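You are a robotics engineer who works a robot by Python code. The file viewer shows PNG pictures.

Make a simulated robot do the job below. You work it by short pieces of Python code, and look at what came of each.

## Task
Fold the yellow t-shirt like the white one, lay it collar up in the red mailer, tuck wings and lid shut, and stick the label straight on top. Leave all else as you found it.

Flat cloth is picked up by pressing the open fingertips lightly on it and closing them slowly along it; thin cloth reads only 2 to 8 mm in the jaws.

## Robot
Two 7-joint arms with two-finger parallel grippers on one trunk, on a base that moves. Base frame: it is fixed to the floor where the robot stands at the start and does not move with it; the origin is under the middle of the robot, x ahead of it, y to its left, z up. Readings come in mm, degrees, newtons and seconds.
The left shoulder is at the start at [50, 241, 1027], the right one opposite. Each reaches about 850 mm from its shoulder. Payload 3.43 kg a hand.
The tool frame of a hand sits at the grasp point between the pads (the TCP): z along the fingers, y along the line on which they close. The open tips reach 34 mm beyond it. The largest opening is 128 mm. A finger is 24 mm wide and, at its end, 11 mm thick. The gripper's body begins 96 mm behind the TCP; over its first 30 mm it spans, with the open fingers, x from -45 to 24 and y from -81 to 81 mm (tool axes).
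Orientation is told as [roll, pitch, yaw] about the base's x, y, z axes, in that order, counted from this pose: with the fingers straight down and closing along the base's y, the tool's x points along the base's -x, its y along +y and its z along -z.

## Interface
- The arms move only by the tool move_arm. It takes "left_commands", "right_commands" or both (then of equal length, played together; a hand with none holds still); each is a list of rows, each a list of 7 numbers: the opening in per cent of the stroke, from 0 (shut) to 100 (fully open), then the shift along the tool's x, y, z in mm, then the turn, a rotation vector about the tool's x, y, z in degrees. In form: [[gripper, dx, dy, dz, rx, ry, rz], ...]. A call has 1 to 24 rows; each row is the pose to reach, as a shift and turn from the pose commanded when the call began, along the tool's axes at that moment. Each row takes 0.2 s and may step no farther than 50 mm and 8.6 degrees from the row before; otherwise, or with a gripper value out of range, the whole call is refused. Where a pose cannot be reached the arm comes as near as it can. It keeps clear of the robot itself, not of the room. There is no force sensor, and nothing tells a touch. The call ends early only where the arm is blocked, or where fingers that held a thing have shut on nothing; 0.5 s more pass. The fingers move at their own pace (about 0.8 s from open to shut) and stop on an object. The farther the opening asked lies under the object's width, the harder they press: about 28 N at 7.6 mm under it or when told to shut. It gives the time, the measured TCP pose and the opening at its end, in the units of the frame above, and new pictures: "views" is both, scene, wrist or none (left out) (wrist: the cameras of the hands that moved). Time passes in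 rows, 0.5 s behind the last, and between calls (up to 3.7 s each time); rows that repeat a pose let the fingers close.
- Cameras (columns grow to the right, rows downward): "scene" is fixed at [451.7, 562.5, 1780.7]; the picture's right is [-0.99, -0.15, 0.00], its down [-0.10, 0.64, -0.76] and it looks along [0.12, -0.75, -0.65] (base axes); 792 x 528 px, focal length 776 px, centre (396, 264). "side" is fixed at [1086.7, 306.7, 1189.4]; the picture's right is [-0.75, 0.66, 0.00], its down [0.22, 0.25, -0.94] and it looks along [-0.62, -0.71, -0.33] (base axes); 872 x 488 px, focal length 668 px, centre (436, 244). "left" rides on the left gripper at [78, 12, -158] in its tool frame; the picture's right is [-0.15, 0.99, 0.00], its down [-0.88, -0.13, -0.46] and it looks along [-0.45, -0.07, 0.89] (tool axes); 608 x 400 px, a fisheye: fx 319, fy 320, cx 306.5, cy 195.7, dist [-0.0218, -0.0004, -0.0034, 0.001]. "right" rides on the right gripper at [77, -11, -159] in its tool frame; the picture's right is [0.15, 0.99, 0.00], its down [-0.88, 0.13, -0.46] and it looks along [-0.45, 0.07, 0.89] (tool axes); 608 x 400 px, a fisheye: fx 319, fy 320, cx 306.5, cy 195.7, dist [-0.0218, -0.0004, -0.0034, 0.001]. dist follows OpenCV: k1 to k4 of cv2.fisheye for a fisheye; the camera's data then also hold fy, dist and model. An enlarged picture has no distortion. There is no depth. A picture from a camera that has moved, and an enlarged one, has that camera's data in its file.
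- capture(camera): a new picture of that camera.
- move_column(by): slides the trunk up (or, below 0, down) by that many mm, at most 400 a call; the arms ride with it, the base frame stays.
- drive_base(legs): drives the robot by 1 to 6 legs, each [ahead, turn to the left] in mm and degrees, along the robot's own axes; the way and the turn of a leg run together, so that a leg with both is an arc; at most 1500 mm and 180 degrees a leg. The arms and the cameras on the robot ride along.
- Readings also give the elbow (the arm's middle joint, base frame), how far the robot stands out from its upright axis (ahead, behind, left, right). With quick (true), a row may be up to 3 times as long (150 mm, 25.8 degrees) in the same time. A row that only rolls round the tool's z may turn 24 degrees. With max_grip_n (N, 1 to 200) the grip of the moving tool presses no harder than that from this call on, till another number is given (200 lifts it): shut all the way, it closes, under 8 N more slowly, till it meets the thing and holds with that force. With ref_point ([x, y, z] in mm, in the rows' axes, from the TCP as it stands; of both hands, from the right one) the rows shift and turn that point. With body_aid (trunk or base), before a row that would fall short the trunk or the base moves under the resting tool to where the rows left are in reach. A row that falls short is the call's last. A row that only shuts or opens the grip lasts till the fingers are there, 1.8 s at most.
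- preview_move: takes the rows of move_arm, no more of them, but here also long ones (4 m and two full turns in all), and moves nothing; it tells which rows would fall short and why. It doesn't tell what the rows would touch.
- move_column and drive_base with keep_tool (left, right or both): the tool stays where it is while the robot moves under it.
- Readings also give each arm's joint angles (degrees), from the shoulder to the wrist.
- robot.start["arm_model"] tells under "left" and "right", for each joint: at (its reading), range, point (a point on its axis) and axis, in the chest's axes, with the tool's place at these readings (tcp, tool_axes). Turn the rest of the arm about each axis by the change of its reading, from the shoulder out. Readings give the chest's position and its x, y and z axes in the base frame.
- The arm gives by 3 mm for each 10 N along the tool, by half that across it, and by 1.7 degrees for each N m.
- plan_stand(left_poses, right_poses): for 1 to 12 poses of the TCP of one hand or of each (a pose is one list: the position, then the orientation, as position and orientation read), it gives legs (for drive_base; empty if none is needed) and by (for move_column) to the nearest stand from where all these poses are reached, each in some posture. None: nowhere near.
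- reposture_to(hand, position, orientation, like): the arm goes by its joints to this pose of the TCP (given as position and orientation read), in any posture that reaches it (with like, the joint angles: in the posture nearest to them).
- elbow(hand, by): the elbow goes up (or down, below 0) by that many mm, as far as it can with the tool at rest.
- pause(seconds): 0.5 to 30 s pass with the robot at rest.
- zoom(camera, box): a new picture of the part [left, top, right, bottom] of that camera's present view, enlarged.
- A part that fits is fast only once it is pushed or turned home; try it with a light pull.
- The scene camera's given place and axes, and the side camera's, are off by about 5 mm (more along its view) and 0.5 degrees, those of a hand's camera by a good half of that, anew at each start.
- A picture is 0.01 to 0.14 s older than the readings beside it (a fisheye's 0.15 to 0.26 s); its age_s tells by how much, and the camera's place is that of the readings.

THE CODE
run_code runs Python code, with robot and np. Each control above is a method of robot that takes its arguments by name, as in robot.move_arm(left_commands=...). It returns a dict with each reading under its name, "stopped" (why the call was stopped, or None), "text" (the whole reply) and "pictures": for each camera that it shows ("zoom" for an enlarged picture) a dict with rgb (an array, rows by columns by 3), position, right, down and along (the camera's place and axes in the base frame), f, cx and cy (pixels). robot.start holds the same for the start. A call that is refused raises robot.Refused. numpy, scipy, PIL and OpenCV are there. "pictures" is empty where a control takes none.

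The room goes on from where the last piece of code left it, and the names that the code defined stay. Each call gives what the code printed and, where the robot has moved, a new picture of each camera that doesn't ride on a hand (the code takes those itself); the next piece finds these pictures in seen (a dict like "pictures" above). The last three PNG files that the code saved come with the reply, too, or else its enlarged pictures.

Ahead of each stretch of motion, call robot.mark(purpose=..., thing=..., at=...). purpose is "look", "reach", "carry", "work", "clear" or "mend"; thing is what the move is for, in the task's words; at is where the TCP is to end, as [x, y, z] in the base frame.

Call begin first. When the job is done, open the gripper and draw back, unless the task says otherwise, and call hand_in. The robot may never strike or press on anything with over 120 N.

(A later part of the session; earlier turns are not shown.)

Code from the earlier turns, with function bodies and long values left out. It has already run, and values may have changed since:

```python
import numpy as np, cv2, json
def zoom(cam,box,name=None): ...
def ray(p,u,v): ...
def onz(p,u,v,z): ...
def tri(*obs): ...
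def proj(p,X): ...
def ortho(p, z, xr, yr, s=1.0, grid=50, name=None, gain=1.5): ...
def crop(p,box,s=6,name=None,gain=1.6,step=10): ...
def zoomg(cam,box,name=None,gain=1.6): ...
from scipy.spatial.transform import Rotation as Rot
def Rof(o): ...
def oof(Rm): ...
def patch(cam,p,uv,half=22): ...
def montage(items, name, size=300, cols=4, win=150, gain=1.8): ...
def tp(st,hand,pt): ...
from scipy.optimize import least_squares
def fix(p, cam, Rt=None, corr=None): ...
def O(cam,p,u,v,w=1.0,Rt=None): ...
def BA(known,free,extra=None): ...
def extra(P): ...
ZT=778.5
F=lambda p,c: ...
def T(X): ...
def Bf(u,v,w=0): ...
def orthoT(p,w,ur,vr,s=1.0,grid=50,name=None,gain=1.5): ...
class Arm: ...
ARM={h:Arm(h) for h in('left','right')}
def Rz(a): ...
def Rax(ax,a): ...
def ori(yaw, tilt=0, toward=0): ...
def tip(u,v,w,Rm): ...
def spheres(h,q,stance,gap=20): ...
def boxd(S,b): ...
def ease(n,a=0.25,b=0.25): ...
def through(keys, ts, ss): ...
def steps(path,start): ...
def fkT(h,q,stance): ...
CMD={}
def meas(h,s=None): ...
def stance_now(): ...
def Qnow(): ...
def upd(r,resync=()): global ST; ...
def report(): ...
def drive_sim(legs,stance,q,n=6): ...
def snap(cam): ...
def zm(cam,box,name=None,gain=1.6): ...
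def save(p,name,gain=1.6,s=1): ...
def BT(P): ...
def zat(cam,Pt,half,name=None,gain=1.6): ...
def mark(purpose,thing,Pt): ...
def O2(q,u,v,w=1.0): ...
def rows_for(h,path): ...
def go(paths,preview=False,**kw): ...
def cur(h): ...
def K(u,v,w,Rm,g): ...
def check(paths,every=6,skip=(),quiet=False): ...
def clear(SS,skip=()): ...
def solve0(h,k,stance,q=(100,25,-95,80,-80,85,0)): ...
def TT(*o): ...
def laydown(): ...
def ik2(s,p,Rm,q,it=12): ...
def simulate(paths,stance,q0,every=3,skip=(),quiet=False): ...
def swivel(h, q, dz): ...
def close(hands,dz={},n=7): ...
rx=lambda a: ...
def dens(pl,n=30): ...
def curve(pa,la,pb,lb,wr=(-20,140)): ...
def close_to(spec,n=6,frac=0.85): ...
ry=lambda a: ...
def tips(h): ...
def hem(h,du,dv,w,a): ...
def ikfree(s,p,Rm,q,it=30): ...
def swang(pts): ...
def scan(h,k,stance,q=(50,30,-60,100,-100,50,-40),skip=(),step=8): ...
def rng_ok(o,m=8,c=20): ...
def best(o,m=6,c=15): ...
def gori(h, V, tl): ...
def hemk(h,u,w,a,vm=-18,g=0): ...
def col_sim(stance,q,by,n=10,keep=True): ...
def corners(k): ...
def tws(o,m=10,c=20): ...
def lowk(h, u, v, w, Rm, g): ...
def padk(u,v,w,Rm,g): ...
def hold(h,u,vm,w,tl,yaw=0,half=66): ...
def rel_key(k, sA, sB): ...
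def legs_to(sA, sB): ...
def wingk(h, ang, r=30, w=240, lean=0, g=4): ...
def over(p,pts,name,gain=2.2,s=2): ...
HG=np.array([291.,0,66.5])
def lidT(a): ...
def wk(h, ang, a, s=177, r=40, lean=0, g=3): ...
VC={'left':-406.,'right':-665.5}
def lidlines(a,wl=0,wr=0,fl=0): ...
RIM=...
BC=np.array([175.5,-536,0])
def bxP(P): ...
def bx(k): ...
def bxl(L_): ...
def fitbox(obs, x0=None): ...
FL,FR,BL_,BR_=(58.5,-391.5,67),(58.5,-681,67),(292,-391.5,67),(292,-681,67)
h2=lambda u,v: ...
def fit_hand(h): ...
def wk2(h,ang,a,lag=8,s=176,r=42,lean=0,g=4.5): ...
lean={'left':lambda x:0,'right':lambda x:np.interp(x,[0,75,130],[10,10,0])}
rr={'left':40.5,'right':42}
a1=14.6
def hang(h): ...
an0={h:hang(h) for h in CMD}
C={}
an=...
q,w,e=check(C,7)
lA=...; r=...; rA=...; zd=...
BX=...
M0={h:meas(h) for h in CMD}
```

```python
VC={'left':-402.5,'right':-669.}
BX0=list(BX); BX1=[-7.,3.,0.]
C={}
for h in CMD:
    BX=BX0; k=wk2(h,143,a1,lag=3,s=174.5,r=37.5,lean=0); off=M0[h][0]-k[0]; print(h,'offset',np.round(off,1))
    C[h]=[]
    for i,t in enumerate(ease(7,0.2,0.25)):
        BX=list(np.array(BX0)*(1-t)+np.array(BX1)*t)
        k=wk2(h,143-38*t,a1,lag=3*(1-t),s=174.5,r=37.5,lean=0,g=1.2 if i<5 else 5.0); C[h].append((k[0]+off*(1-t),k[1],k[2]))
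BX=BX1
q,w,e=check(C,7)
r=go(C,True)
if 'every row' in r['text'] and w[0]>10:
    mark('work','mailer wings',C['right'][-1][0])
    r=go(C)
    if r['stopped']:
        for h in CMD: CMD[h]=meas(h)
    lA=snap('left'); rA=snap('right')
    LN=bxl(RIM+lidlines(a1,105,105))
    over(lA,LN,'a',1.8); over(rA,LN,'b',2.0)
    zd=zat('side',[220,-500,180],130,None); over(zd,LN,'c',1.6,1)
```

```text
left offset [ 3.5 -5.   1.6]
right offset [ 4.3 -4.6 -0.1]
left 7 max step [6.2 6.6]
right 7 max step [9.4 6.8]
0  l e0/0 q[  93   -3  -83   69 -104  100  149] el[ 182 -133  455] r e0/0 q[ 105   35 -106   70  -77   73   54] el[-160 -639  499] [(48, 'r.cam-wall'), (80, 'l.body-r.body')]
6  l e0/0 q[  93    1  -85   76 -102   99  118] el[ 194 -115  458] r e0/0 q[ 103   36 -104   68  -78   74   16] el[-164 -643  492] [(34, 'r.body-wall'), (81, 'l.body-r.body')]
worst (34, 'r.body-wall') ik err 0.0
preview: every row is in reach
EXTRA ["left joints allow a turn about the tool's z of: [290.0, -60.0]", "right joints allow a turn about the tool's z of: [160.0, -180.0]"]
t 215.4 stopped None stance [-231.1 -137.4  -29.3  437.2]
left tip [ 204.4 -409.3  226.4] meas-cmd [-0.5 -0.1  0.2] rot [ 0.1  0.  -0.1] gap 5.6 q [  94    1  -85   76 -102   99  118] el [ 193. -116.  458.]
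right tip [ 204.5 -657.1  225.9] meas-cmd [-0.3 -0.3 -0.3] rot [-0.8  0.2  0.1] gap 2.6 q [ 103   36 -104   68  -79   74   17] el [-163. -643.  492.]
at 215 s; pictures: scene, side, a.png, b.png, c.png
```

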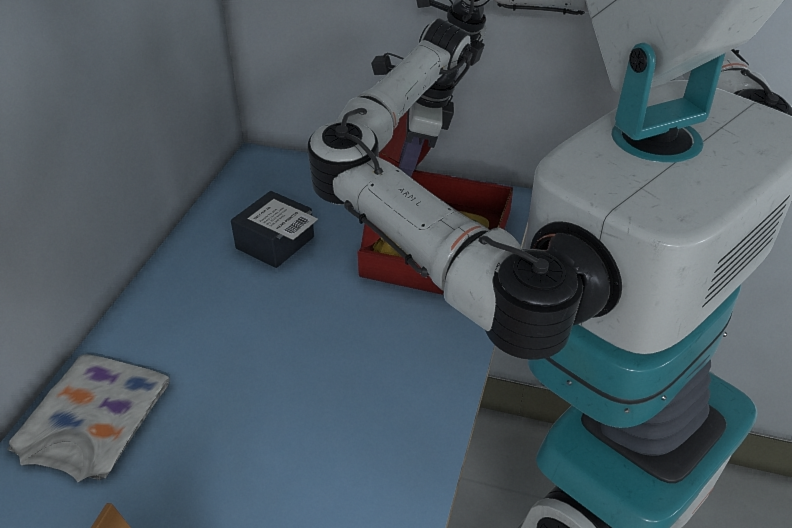

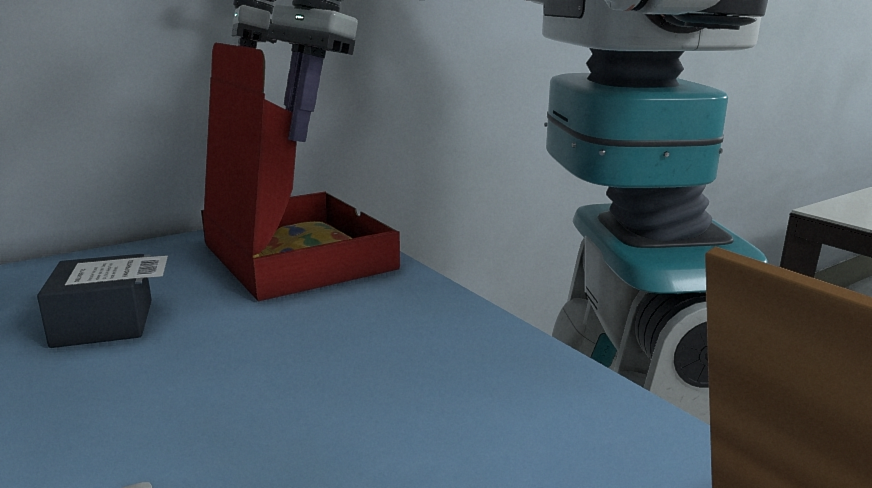

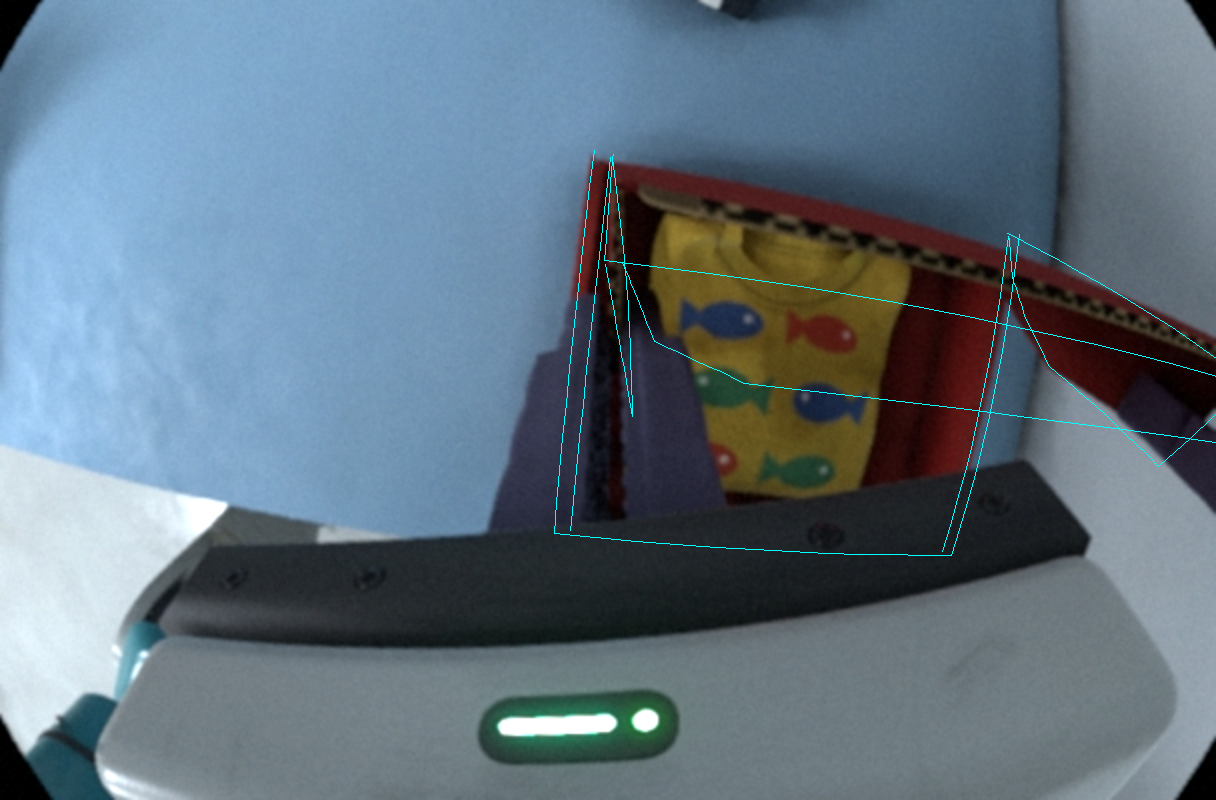

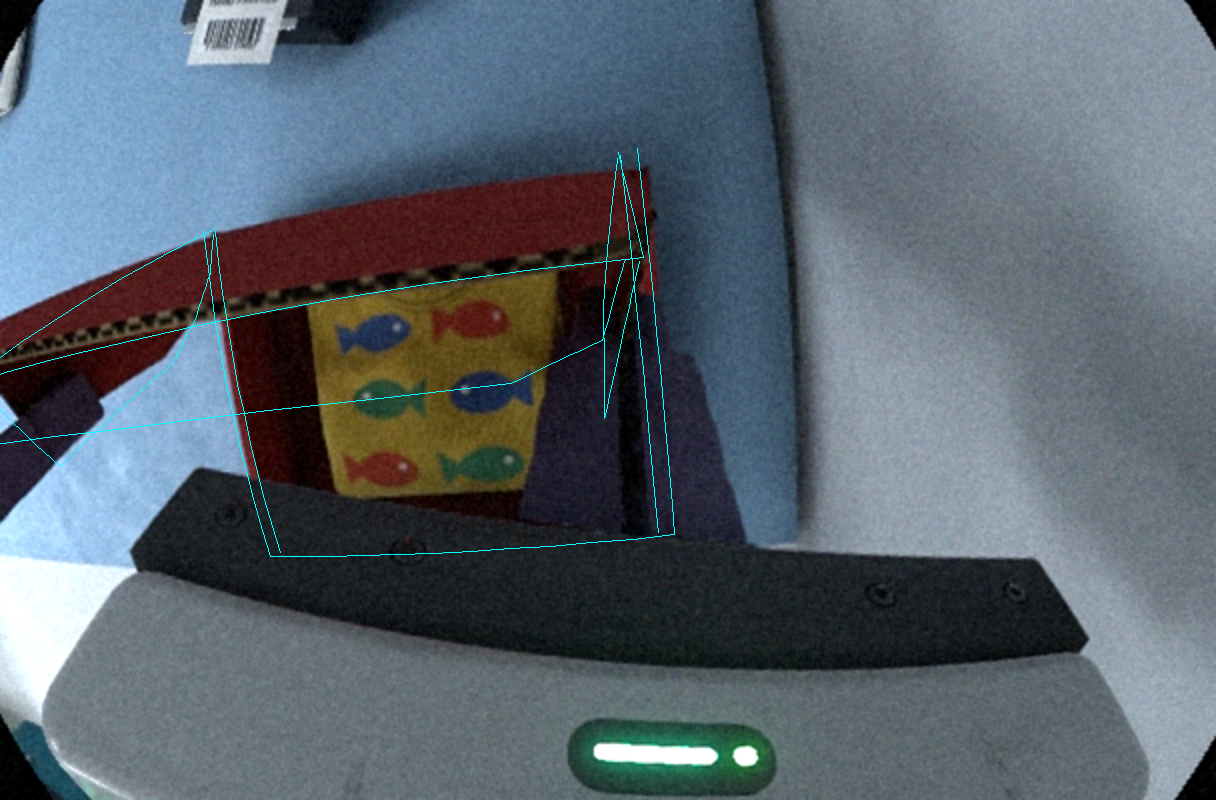

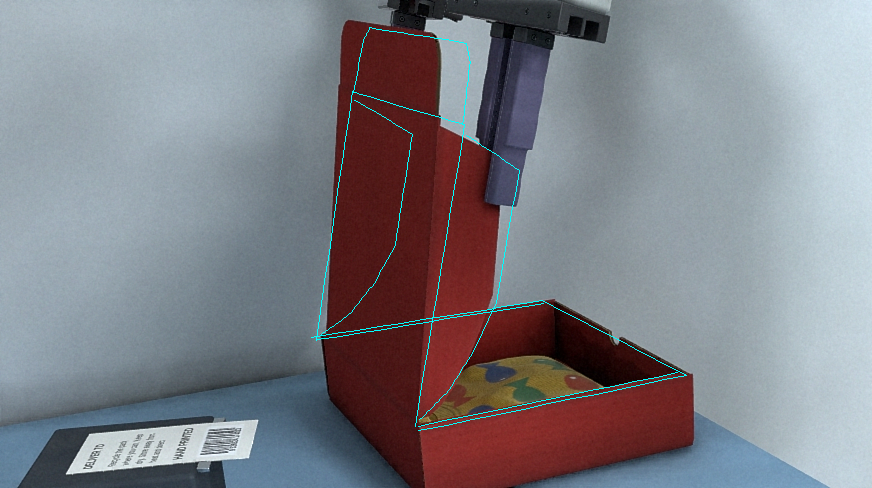

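```python
z1=zm('left',[265,70,355,230],'a',2.2); z2=zm('right',[270,70,360,230],'b',2.4); z3=zat('side',[230,-420,250],40,'c',1.8)
```

```text
at 215 s; pictures: a.png, b.png, c.png
```

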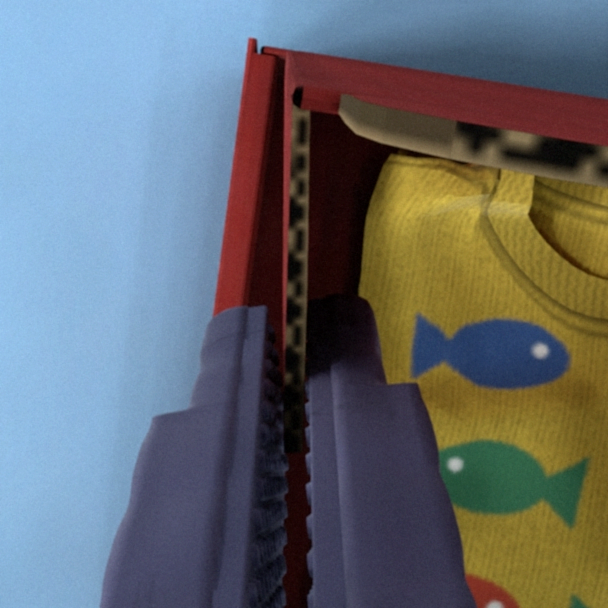

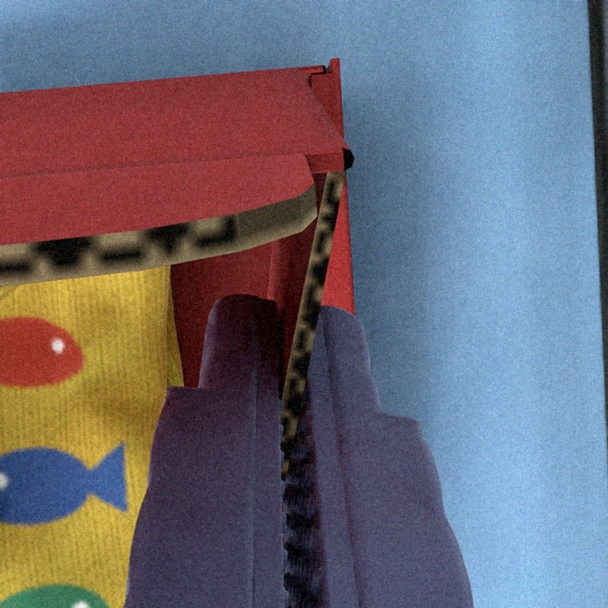

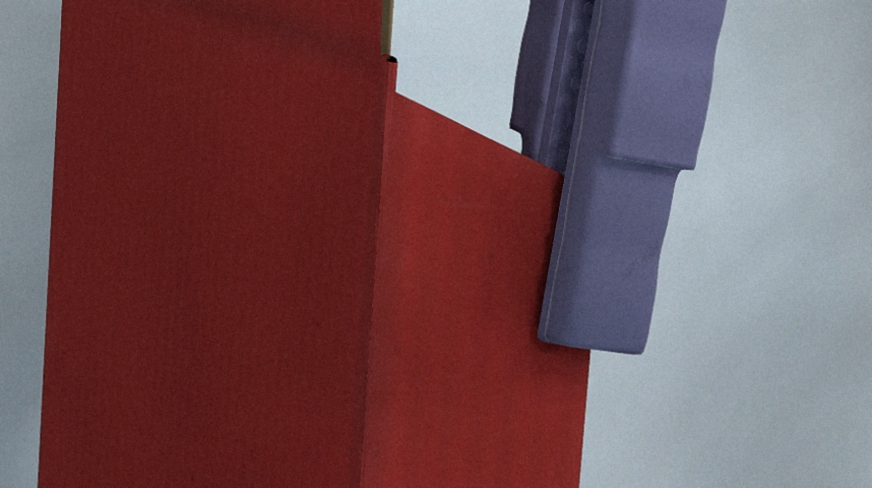

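```python
mark('clear','mailer wings',CMD['right'][0])
r=go({h:[cur(h)[:2]+(34,)] for h in CMD})
z1=zm('left',[230,60,400,230],'a',2.2); z2=zm('right',[230,60,400,230],'b',2.4); zd=zat('side',[220,-500,180],130,'c',1.6)
```

```text
EXTRA ["left joints allow a turn about the tool's z of: [290.0, -60.0]", "right joints allow a turn about the tool's z of: [160.0, -180.0]"]
t 216.4 stopped None stance [-231.2 -137.6  -29.3  437.2]
left tip [ 205.4 -409.2  226.5] meas-cmd [ 0.4 -0.   0.3] rot [ 0.1 -0.1 -0.1] gap 33.7 q [  94    1  -85   76 -102   99  118] el [ 194. -116.  458.]
right tip [ 205.2 -656.   226. ] meas-cmd [ 0.2  0.1 -0.2] rot [ 0.2 -0.1  0.1] gap 34.7 q [ 103   36 -103   68  -78   74   16] el [-163. -644.  489.]
at 216 s; pictures: scene, side, a.png, b.png, c.png
```

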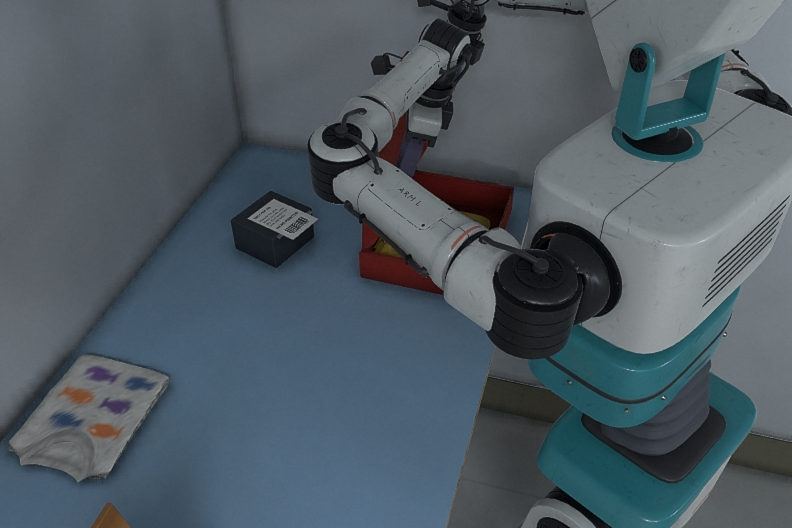

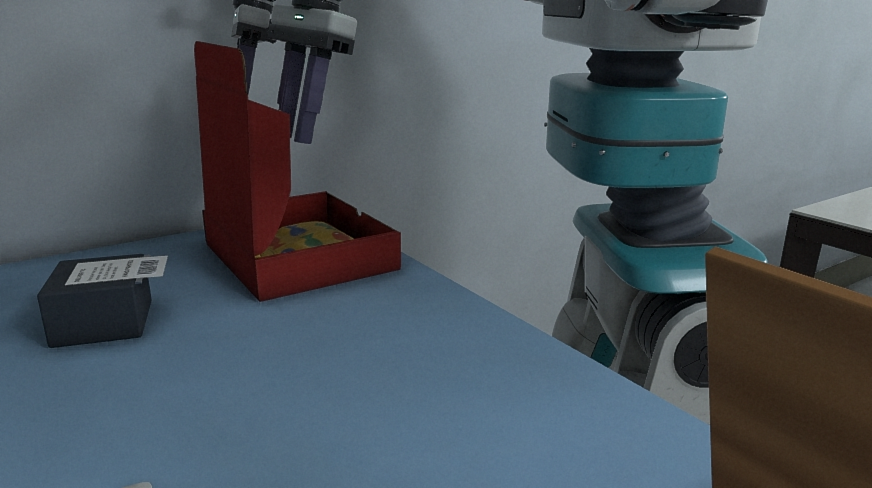

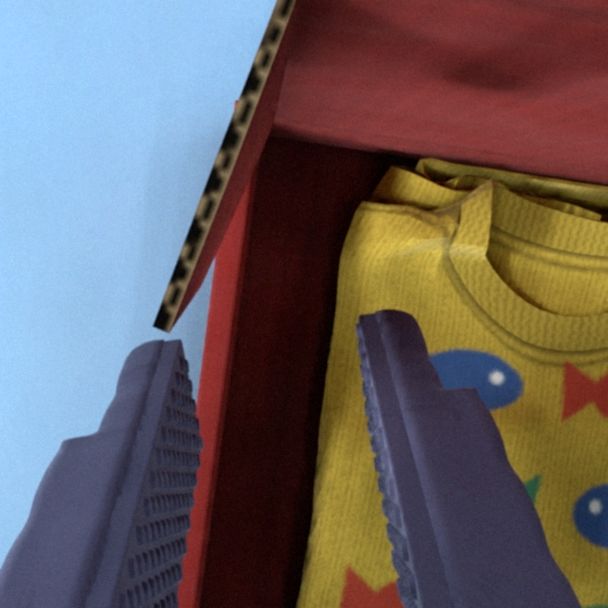

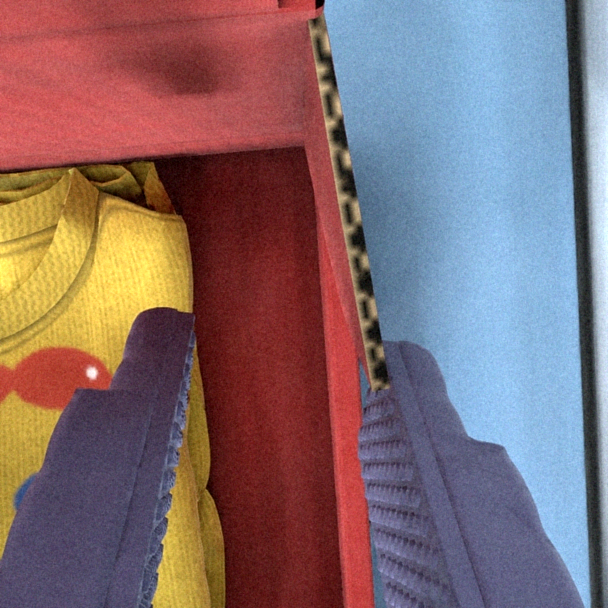

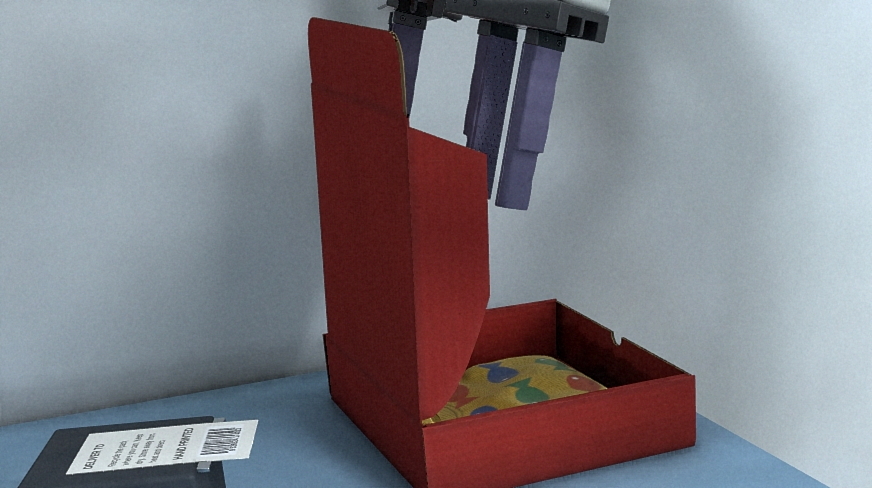

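```python
lA=snap('left'); rA=snap('right')
BX=fitbox([(z2,(0,0),FL)][:0]+[(zd,(695,376),FL),(zd,(425,430),BL_),(zd,(323,335),BR_),(zd,(556,300),FR),(zd,(695,445),(58.5,-391.5,1.5))])
def unbx(P): return BC+Rz(-BX[2])@(np.array(P,float)-BC-[BX[0],BX[1],0])
X,e=TT((z1,163,328),(zd,486,153)); print('L tip',X,e,unbx(X))
for nm,p,uv,w in(('L root',zd,(409,128),288),('R tip',z2,(379,389),268),('R root',z2,(318,15),288),('L mid',z1,(285,2),283)):
    X=T(onz(p,*uv,ZT+w)); print(nm,np.round(X,1),np.round(unbx(X),1))
LN=bxl(RIM+lidlines(1,76,80))
over(lA,LN,'a',1.8); over(rA,LN,'b',2.0); over(zd,LN,'c',1.6,1)
```

```text
fit [-15.4   5.4  -1.4] res mm [-0.3 -0.4 -0.1 -0.8  0.7 -0.4 -1.2 -0.6  0.8  2. ]
L tip [ 216.8 -386.4  268. ] [0.1, 0.1] [ 228.8 -390.5  268. ]
L root [ 267.3 -399.7  288. ] [ 279.5 -402.6  288. ]
R tip [ 207.1 -673.7  268. ] [ 226. -678.  268.]
R root [ 257.8 -668.9  288. ] [ 276.6 -671.9  288. ]
L mid [ 263.1 -399.8  283. ] [ 275.3 -402.8  283. ]
at 216 s; pictures: a.png, b.png, c.png
```

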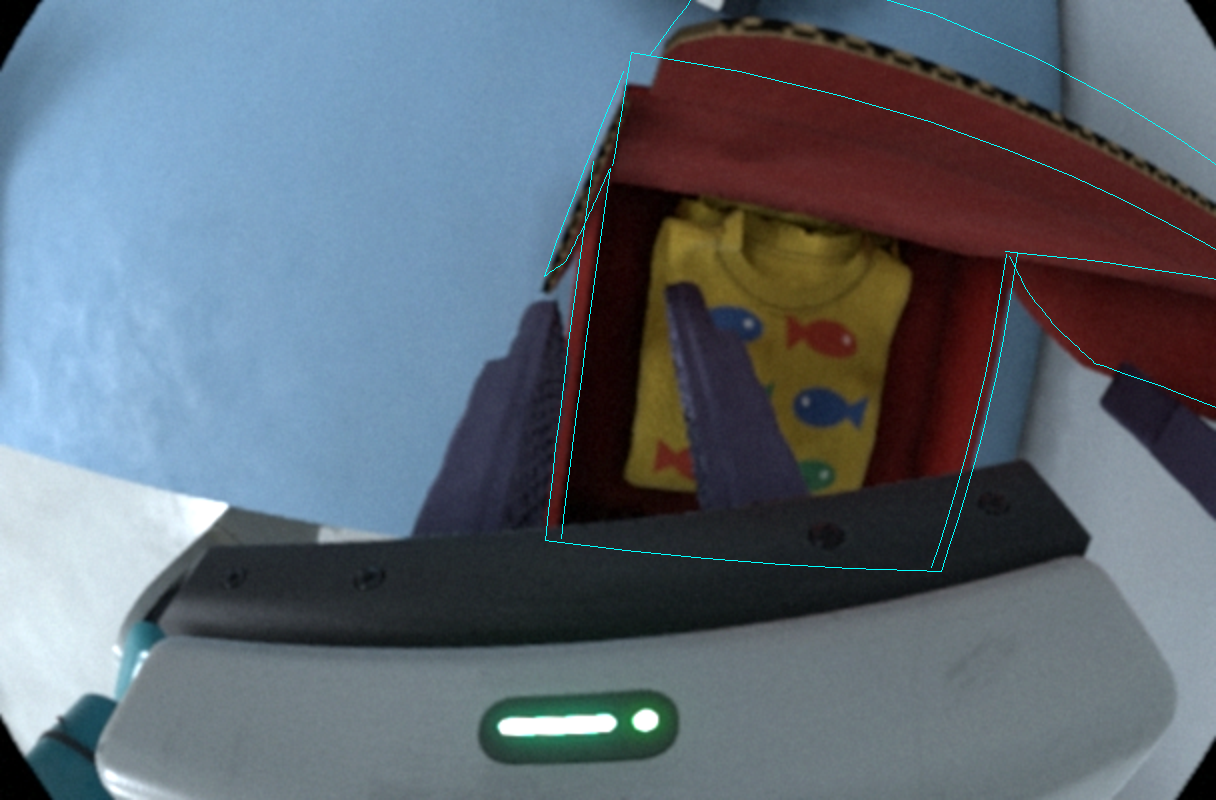

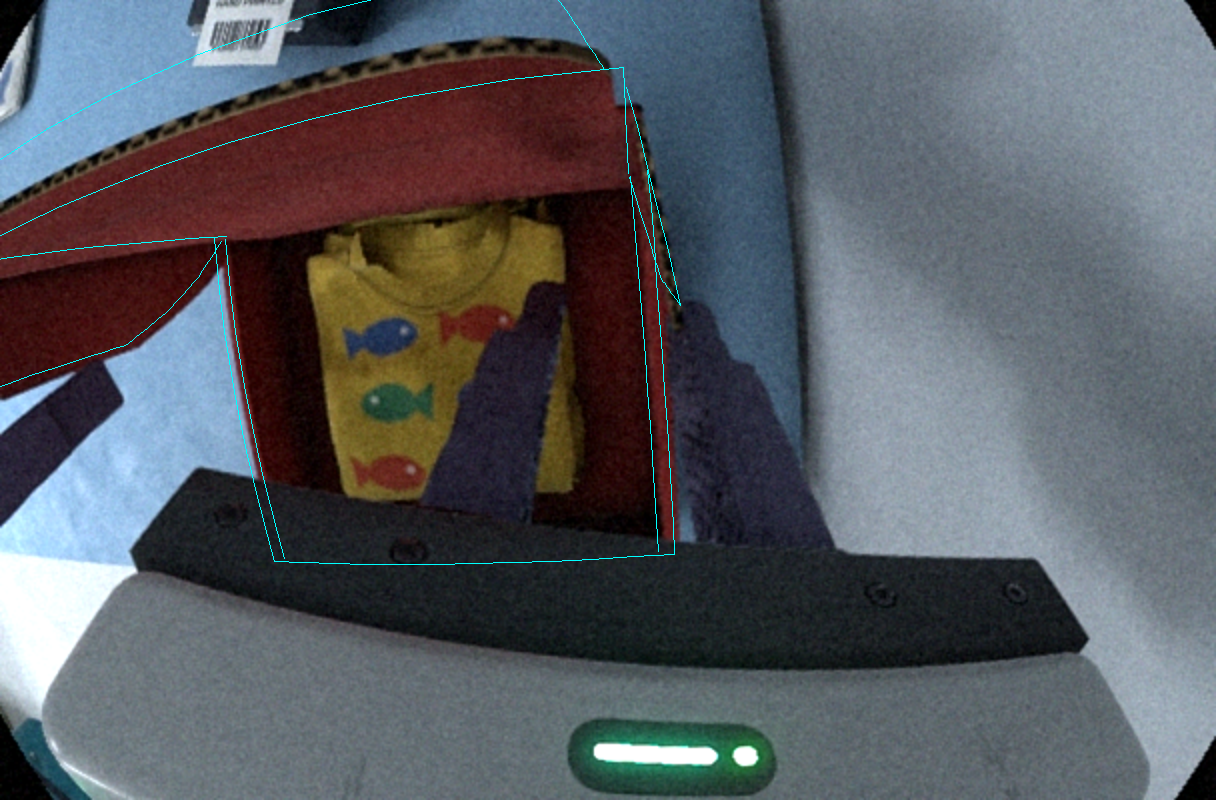

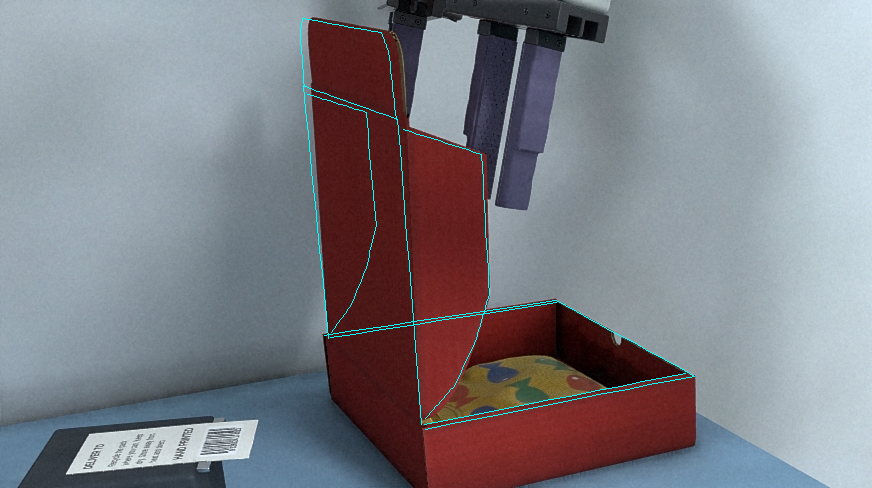

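```python
def pk(h,yc,xn,e,a,tilt,V,s=172,g=None):
    # pinch pose: far pad e behind the lid, near pad xn before it, finger middle yc inside the crease
    sg=1 if h=='left' else -1
    t=HG+ry(a)@np.array([-(xn-1.5-e)/2,0,s]); t[1]=VC[h]-sg*yc
    return bx(K(*t,gori(h,V,tilt),xn+1.5+e if g is None else g))
Vs={'left':(10,18),'right':(-8,3)}
E1={};E2={}
for h,sg in(('left',1),('right',-1)):
    k0=cur(h); kS=pk(h,-31,38,16,3,9,Vs[h][0])
    t0_=k0[0]+34*k0[1][:,2]; tS=kS[0]+34*kS[1][:,2]
    mid=through([k0,kS],[0,1],[0.35,0.7])
    k1=K(t0_[0]-26,t0_[1]+sg*14,236,mid[0][1],40); k2=K(tS[0]-38,tS[1]+sg*3,238,mid[1][1],52)
    E1[h]=through([k0,k1,k2,kS],[0,0.35,0.7,1],ease(15,0.12,0.15))
    tab=[(-31,38,16,3),(-14,38,14,3.5),(1,40,8,5),(14.5,34,2,7),(26,24,0,8.5),(34,9.7,0,9)]
    ks=[pk(h,*r_,9,np.interp(r_[0],[-31,34],Vs[h])) for r_ in tab]
    E2[h]=through(ks,[0,1,2,3,4,5.2],ease(10,0.15,0.2)*5.2)
q,w,e=check(E1,3)
q,w,e=simulate(E2,stance_now(),q,3)
def fk_(phi,a,sig=60,y=95,d=25,g=1.2):
    # left hand on the front flap
    Rf=ry(a+phi); c=HG+ry(a)@np.array([0,0,228.]); t=c+Rf@np.array([0,0,d]); t[1]=-407-y
    return bx(K(*t,Rf@ori(90,sig,-90),g))
for sig,a in((60,3),(68,3),(60,-3)):
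    F0={'left':through([E2['left'][-1][:2]+(50,),fk_(0,a,sig,g=50)],[0,1],ease(8))+[fk_(x,a,sig) for x in np.linspace(0,112,15)],'right':[K(120,-640,300,gori('right',0,30),10)]*23}
    print('---',sig,a); q3,w,e=simulate(F0,stance_now(),q,5)
```

```text
left 15 max step [14.6  7.9]
right 15 max step [12.1  7.7]
0  l e0/0 q[  94    1  -85   78 -102   99  116] el[ 194 -114  460] r e0/0 q[ 103   37 -103   69  -79   75   13] el[-167 -645  491] [(32, 'r.body-wall'), (82, 'l.body-r.body')]
3  l e0/0 q[  95    4  -85   86 -101   98   98] el[ 202 -100  465] r e0/0 q[ 104   38 -103   70  -79   78   -9] el[-175 -648  494] [(26, 'r.body-wall'), (104, 'l.body-r.body')]
6  l e0/0 q[  95   10  -85   93 -100   95   75] el[216 -71 468] r e0/0 q[ 103   35 -102   64  -80   81  -35] el[-160 -641  494] [(23, 'r.body-wall'), (146, 'l.cam-r.cam')]
9  l e0/0 q[ 95  18 -85  94 -99  91  46] el[229 -34 466] r e0/0 q[ 102   27 -102   49  -81   82  -64] el[-122 -617  490] [(26, 'r.body-wall'), (141, 'l.cam-r.cam')]
12  l e0/0 q[ 95  20 -85  89 -97  88  16] el[232 -23 464] r e0/0 q[ 100   19 -102   39  -83   83  -90] el[ -90 -591  486] [(41, 'r.body-wall'), (120, 'l.cam-r.cam')]
14  l e0/0 q[ 95  20 -85  86 -96  88   4] el[232 -23 463] r e0/0 q[ 100   16 -102   35  -83   82  -99] el[ -78 -579  484] [(46, 'r.body-wall'), (116, 'l.cam-r.cam')]
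worst (21, 'r.body-wall') ik err 0.0
0  l e0/0 q[ 94  19 -85  86 -96  87   4] el[231 -25 462] r e0/0 q[ 100   17 -102   35  -83   83  -99] el[ -79 -580  484] [(48, 'r.body-wall'), (111, 'l.cam-r.cam')]
3  l e0/0 q[ 94  17 -84  85 -97  84   5] el[228 -37 458] r e0/0 q[ 100   21 -100   44  -80   83  -95] el[ -95 -596  486] [(62, 'r.body-wall'), (84, 'l.cam-r.cam')]
6  l e0/0 q[ 93  15 -84  84 -99  81   6] el[226 -47 454] r e0/0 q[100  23 -99  48 -78  84 -93] el[-103 -603  484] [(62, 'l.cam-r.cam'), (74, 'r.body-wall')]
9  l e0/0 q[ 92  14 -84  82 -99  80   4] el[225 -51 452] r e0/0 q[ 99  21 -98  46 -77  84 -94] el[ -97 -598  483] [(53, 'l.cam-r.cam'), (78, 'r.body-wall')]
worst (48, 'r.body-wall') ik err 0.1
--- 60 3
0  l e0/0 q[ 92  15 -83  83 -99  78   4] el[226 -45 450] r e0/0 q[108  64 -95 104 -86  69 -78] el[-309 -680  484] [(38, 'r.upper-wall'), (167, 'l.finger-box')]
5  l e0/0 q[  81   27  -73   91 -101   51   -1] el[238  19 400] r e0/0 q[108  64 -95 104 -86  69 -78] el[-309 -680  484] [(38, 'r.upper-wall'), (169, 'l.finger-r.finger')]
10  l e0/0 q[  79   29  -75  100 -120   43    3] el[237  31 390] r e0/0 q[108  64 -95 104 -86  69 -78] el[-309 -680  484] [(38, 'r.upper-wall'), (171, 'l.finger-r.finger')]
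15  l e55/6 q[  53   27  -60  112 -163   53  -15] el[195  46 275] r e0/0 q[108  64 -95 104 -86  69 -78] el[-309 -680  484] [(38, 'r.upper-wall'), (172, 'l.fore-trunk')]
20  l e0/0 q[   6  -17  -22  107 -160   28 -128] el[-73 -59 146] r e0/0 q[108  64 -95 104 -86  69 -78] el[-309 -680  484] [(-46, 'l.fore-trunk'), (38, 'r.upper-wall')]
22  l e0/0 q[  11   -4  -30  100 -154   10 -135] el[-20 -14 137] r e0/0 q[108  64 -95 104 -86  69 -78] el[-309 -680  484] [(10, 'l.fore-trunk'), (38, 'r.upper-wall')]
worst (-46, 'l.fore-trunk') ik err 73.2
--- 68 3
0  l e0/0 q[ 92  16 -83  83 -99  78   4] el[227 -43 449] r e0/0 q[108  64 -95 104 -86  69 -78] el[-309 -680  484] [(38, 'r.upper-wall'), (167, 'l.finger-box')]
5  l e0/0 q[  77   30  -72   94 -103   43   -2] el[236  37 382] r e0/0 q[108  64 -95 104 -86  69 -78] el[-309 -680  484] [(38, 'r.upper-wall'), (169, 'l.finger-r.finger')]
10  l e0/0 q[  73   32  -72  100 -121   33   -1] el[232  48 363] r e0/0 q[108  64 -95 104 -86  69 -78] el[-309 -680  484] [(38, 'r.upper-wall'), (172, 'l.finger-r.finger')]
15  l e0/0 q[  49   24  -57  110 -162   41  -24] el[182  35 256] r e0/0 q[108  64 -95 104 -86  69 -78] el[-309 -680  484] [(38, 'r.upper-wall'), (165, 'l.finger-r.finger')]
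20  l e0/0 q[  20    7  -35  106 -163   24  -97] el[ 48  11 152] r e0/0 q[108  64 -95 104 -86  69 -78] el[-309 -680  484] [(38, 'r.upper-wall'), (72, 'l.fore-trunk')]
22  l e0/0 q[  21   11  -39  101 -163   11 -108] el[ 61  26 156] r e0/0 q[108  64 -95 104 -86  69 -78] el[-309 -680  484] [(38, 'r.upper-wall'), (87, 'l.fore-trunk')]
worst (38, 'r.upper-wall') ik err 0.0
--- 60 -3
0  l e0/0 q[ 92  15 -83  82 -99  78   4] el[226 -45 450] r e0/0 q[108  64 -95 104 -86  69 -78] el[-309 -680  484] [(38, 'r.upper-wall'), (167, 'l.finger-box')]
5  l e0/0 q[ 80  26 -70  83 -93  53  -8] el[236  13 396] r e0/0 q[108  64 -95 104 -86  69 -78] el[-309 -680  484] [(38, 'r.upper-wall'), (181, 'l.finger-r.finger')]
10  l e0/0 q[  79   29  -72   92 -107   42   -7] el[236  28 387] r e0/0 q[108  64 -95 104 -86  69 -78] el[-309 -680  484] [(38, 'r.upper-wall'), (189, 'l.finger-r.finger')]
15  l e0/0 q[  73   28  -79  107 -161   46    4] el[230  29 358] r e0/0 q[108  64 -95 104 -86  69 -78] el[-309 -680  484] [(38, 'r.upper-wall'), (179, 'l.finger-r.finger')]
20  l e0/0 q[  11  -16  -20  106 -163   33 -118] el[-49 -66 149] r e0/0 q[108  64 -95 104 -86  69 -78] el[-309 -680  484] [(-28, 'l.fore-trunk'), (38, 'r.upper-wall')]
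22  l e0/0 q[  13   -5  -27  100 -158   15 -125] el[-10 -24 141] r e0/0 q[108  64 -95 104 -86  69 -78] el[-309 -680  484] [(14, 'l.fore-trunk'), (38, 'r.upper-wall')]
worst (-28, 'l.fore-trunk') ik err 69.3
at 216 s; pictures: none, as the robot has not moved
```

```python
def fkr(phi,a,sig=40,y=50,d=27,g=1.2):
    Rf=ry(a+phi); c=HG+ry(a)@np.array([0,0,228.]); t=c+Rf@np.array([0,0,d]); t[1]=-407-y
    return bx(K(*t,Rf@ori(-90,sig,90),g))
qE=q
for sig,y,a in((30,60,10),(40,50,10),(48,40,8),(20,110,10)):
    F0={'right':through([E2['right'][-1][:2]+(50,),fkr(0,a,sig,y,g=50)],[0,1],ease(8))+[fkr(x,a,sig,y) for x in np.linspace(0,110,22)],'left':[K(300,-250,300,gori('left',18,9),10)]*30}
    print('---',sig,y,a)
    qq={h:qE[h].copy() for h in qE}; worst=[]
    for i in range(30):
        qq,w,e=simulate({h:[F0[h][i]] for h in F0},stance_now(),qq,quiet=True); worst.append(w)
        if i>=7 and (i-8)%3==0:
            C_=Rz(stance_now()[2]); el=C_@ARM['right'].fk(qq['right'])[2][3]+[stance_now()[0],stance_now()[1],stance_now()[3]]
            print(i,np.round(qq['right']).astype(int),np.round(el),w,round(e,1))
    print(min(worst))
```

```text
--- 30 60 10
8 [ 99  23 -85  57 -59  88 -83] [-105. -605.  486.] (113, 'r.upper-wall') 0.0
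11 [ 96  38 -83  81 -63  70 -83] [-168. -650.  466.] (68, 'r.upper-wall') 0.0
14 [ 90  49 -81  98 -69  53 -86] [-225. -672.  440.] (46, 'r.upper-wall') 0.0
17 [ 81  58 -79 108 -74  34 -94] [-272. -680.  412.] (38, 'r.upper-wall') 0.0
20 [  66   62  -74  113  -69   17 -116] [-303. -677.  376.] (41, 'r.upper-wall') 0.0
23 [  33   54  -45  110  -50   17 -158] [-322. -641.  283.] (77, 'r.upper-wall') 0.0
26 [  10   11    0  101  -77   54 -171] [-274. -460.  141.] (95, 'r.body-box') 0.0
29 [   9   -3   11   98  -80   68 -172] [-238. -393.  135.] (56, 'r.fore-trunk') 65.3
(5, 'r.fore-trunk')
--- 40 50 10
8 [ 95  23 -82  52 -53  90 -89] [-102. -605.  466.] (97, 'r.wrist-wall') 0.0
11 [ 91  37 -79  75 -56  73 -92] [-162. -648.  443.] (70, 'r.upper-wall') 0.0
14 [  83   47  -75   90  -58   57 -100] [-214. -668.  416.] (50, 'r.upper-wall') 0.0
17 [  73   54  -70  100  -58   43 -114] [-257. -675.  385.] (43, 'r.upper-wall') 0.0
20 [  57   56  -61  103  -50   32 -138] [-286. -668.  344.] (50, 'r.upper-wall') 0.0
23 [  38   51  -46  101  -39   32 -168] [-300. -641.  282.] (77, 'r.upper-wall') 0.0
26 [  17    7    5   93  -80   71 -171] [-230. -458.  148.] (99, 'r.body-box') 0.0
29 [   7  -18   22   87  -93   93 -172] [-212. -321.  146.] (-16, 'r.fore-trunk') 218.2
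(-16, 'r.fore-trunk')
--- 48 40 8
8 [ 92  17 -79  40 -49  95 -93] [ -79. -585.  453.] (79, 'r.wrist-wall') 0.0
11 [ 87  32 -76  64 -50  79 -97] [-138. -634.  429.] (81, 'r.wrist-wall') 0.0
14 [  80   41  -71   80  -52   65 -107] [-187. -657.  401.] (61, 'r.upper-wall') 0.0
17 [  70   48  -66   89  -51   53 -121] [-226. -665.  369.] (53, 'r.upper-wall') 0.0
20 [  57   50  -58   93  -46   45 -142] [-254. -660.  331.] (58, 'r.upper-wall') 0.0
23 [  44   46  -48   92  -39   44 -167] [-266. -640.  284.] (78, 'r.upper-wall') 0.0
26 [  24   14   -3   86  -73   72 -172] [-218. -503.  169.] (84, 'r.wrist-wall') 0.0
29 [  15  -12   20   81  -91   95 -172] [-191. -367.  148.] (7, 'r.body-box') 183.1
(7, 'r.body-box')
--- 20 110 10
8 [103  23 -89  56 -64  90 -85] [-108. -603.  504.] (115, 'r.upper-wall') 0.0
11 [101  39 -87  81 -69  72 -81] [-178. -652.  485.] (66, 'r.upper-wall') 0.0
14 [ 95  52 -86  99 -77  53 -80] [-240. -675.  458.] (43, 'r.upper-wall') 0.0
17 [ 88  62 -86 111 -87  33 -82] [-290. -683.  432.] (35, 'r.upper-wall') 0.0
20 [  78   67  -88  115 -100   10  -82] [-321. -681.  408.] (37, 'r.upper-wall') 0.0
23 [  53   65  -72  113 -119   -8  -81] [-333. -670.  352.] (48, 'r.upper-wall') 0.0
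26 [  44   59  -72  103 -125  -30  -87] [-318. -657.  314.] (61, 'r.upper-wall') 0.0
29 [  41   48  -74   87 -133  -51  -89] [-281. -635.  274.] (46, 'r.body-box') 0.0
(35, 'r.upper-wall')
at 216 s; pictures: none, as the robot has not moved
```

```python
def lidcloud(a,wl,wr,fl=0,st=3):
    out={}
    f=lambda P:np.array([bxP(HG+ry(a)@x) for x in P])
    out['lid']=f([np.array([0,v,s]) for v in np.arange(-669,-402,st*2) for s in np.arange(0,229,st*2)])
    c,s_=np.cos(np.radians(fl)),np.sin(np.radians(fl))
    out['flap']=f([np.array([-d*s_,v,228+d*c]) for d in np.arange(0,60.1,st) for v in np.arange(-665+d*0.1,-406.9-d*0.1,st)])
    for h,an,sg in(('left',wl,1),('right',wr,-1)):
        c,s_=np.cos(np.radians(an)),np.sin(np.radians(an))
        out['wing'+h[0]]=f([np.array([-d*s_,VC[h]+sg*d*c,s]) for d in np.linspace(0,54,19) for s in np.arange(np.interp(d,[0,25,43,54],[5,28,61,99]),221.5-d*0.36,st)])
    return out
def handdist(k,cloud):
    p,Rm,g=k; X=(cloud-p)@Rm; ay=np.abs(X[:,1]); out=[]
    for (x0,x1,y0,y1,z0,z1) in[(-12,12,g/2,g/2+11,-5,34),(-12,12,g/2,g/2+17,-50,-5),(-12,12,g/2,g/2+22,-96,-50),(-45,24,0,81,-160,-96),(24,112,0,35,-200,-140)]:
        d=np.c_[np.maximum(x0-X[:,0],X[:,0]-x1),np.maximum(y0-ay,ay-y1),np.maximum(z0-X[:,2],X[:,2]-z1)]
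        out.append((np.linalg.norm(np.maximum(d,0),axis=1)+np.minimum(d.max(1),0)).min()-1.5)
    return out
def hc(path,cl):
    return [min((round(min(handdist(k,c)),1),n) for n,c in cl.items()) for k in path]
cl=lidcloud(3,77,81)
for h in E1: print(h,[(float(a),b) for a,b in hc([cur(h)]+E1[h],cl)]); print([np.round(k[0]+34*k[1][:,2]).tolist() for k in E1[h][::2]])
```

```text
left [(5.2, 'wingl'), (9.1, 'wingl'), (15.1, 'wingl'), (18.8, 'wingl'), (20.0, 'wingl'), (19.5, 'wingl'), (17.2, 'wingl'), (14.1, 'wingl'), (19.2, 'wingl'), (18.8, 'wingl'), (11.0, 'wingl'), (5.1, 'wingl'), (0.1, 'wingl'), (1.6, 'wingl'), (4.2, 'wingl'), (6.2, 'wingl')]
[[200.0, -409.0, 227.0], [184.0, -404.0, 232.0], [179.0, -397.0, 236.0], [187.0, -384.0, 237.0], [210.0, -368.0, 238.0], [231.0, -366.0, 238.0], [249.0, -367.0, 238.0], [260.0, -368.0, 238.0]]
right [(0.6, 'wingr'), (2.3, 'wingr'), (7.8, 'wingr'), (12.0, 'wingr'), (14.4, 'wingr'), (15.3, 'wingr'), (15.6, 'wingr'), (17.7, 'wingr'), (22.6, 'wingr'), (15.1, 'wingr'), (9.8, 'wingr'), (6.3, 'wingr'), (3.6, 'wingr'), (3.3, 'wingr'), (3.8, 'wingr'), (4.3, 'wingr')]
[[200.0, -657.0, 228.0], [185.0, -662.0, 232.0], [179.0, -669.0, 236.0], [185.0, -681.0, 237.0], [204.0, -696.0, 238.0], [222.0, -700.0, 238.0], [241.0, -699.0, 238.0], [252.0, -697.0, 238.0]]
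at 216 s; pictures: none, as the robot has not moved
```

```python
E1={}
for h,sg,y0,o2 in(('left',1,-35,11),('right',-1,-32,6)):
    k0=cur(h); kS=pk(h,y0,38,16,3,9,Vs[h][0])
    t0_=k0[0]+34*k0[1][:,2]; tS=kS[0]+34*kS[1][:,2]
    mid=through([k0,kS],[0,1],[0.35,0.7])
    k1=K(t0_[0]-22,t0_[1]+sg*18,234,mid[0][1],38); k2=K(tS[0]-38,tS[1]+sg*o2,238,mid[1][1],50)
    E1[h]=through([k0,k1,k2,kS],[0,0.35,0.7,1],ease(15,0.12,0.15))
    print(h,[float(a) for a,b in hc(E1[h],cl)])
q,w,e=check(E1,30)
r=go(E1,True)
if 'every row' in r['text'] and w[0]>12:
    mark('reach','mailer wings',E1['right'][-1][0])
    r=go(E1)
    lA=snap('left'); rA=snap('right')
    LN=bxl(RIM+lidlines(3,77,80))
    over(lA,LN,'a',1.8); over(rA,LN,'b',2.0)
    zd=zat('side',[220,-500,180],130,None); over(zd,LN,'c',1.6,1)
```

```text
left [8.3, 13.1, 15.9, 17.1, 17.1, 16.6, 18.7, 22.8, 16.4, 13.4, 11.3, 10.8, 10.6, 10.1, 10.2]
right [2.2, 6.6, 10.5, 13.2, 14.9, 16.9, 20.6, 18.3, 13.5, 10.8, 9.0, 6.7, 6.0, 5.4, 5.3]
left 15 max step [15.2  7.9]
right 15 max step [11.1  7.7]
0  l e0/0 q[  94    1  -85   78 -102   99  116] el[ 195 -114  459] r e0/0 q[ 103   37 -103   69  -79   75   13] el[-166 -645  491] [(32, 'r.body-wall'), (82, 'l.body-r.body')]
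14  l e0/0 q[ 95  20 -85  87 -96  88   4] el[233 -19 463] r e0/0 q[ 100   16 -102   34  -83   82 -100] el[ -78 -578  484] [(45, 'r.body-wall'), (121, 'l.cam-r.cam')]
worst (17, 'r.body-wall') ik err 0.1
preview: every row is in reach
EXTRA ["left joints allow a turn about the tool's z of: [170.0, -170.0]", "right joints allow a turn about the tool's z of: [270.0, -70.0]"]
t 219.9 stopped None stance [-231.1 -137.5  -29.3  437.2]
left tip [ 260.5 -364.4  238.1] meas-cmd [ 0.2 -0.   0.4] rot [ 0.1  0.1 -0.1] gap 54.6 q [ 94  20 -84  87 -96  88   4] el [233. -19. 462.]
right tip [ 252.5 -698.1  237.9] meas-cmd [ 0.2 -0.4  0.2] rot [ 0.3  0.1 -0.1] gap 54.6 q [  99   16 -100   33  -85   83 -100] el [ -76. -577.  482.]
at 220 s; pictures: scene, side, a.png, b.png, c.png
```

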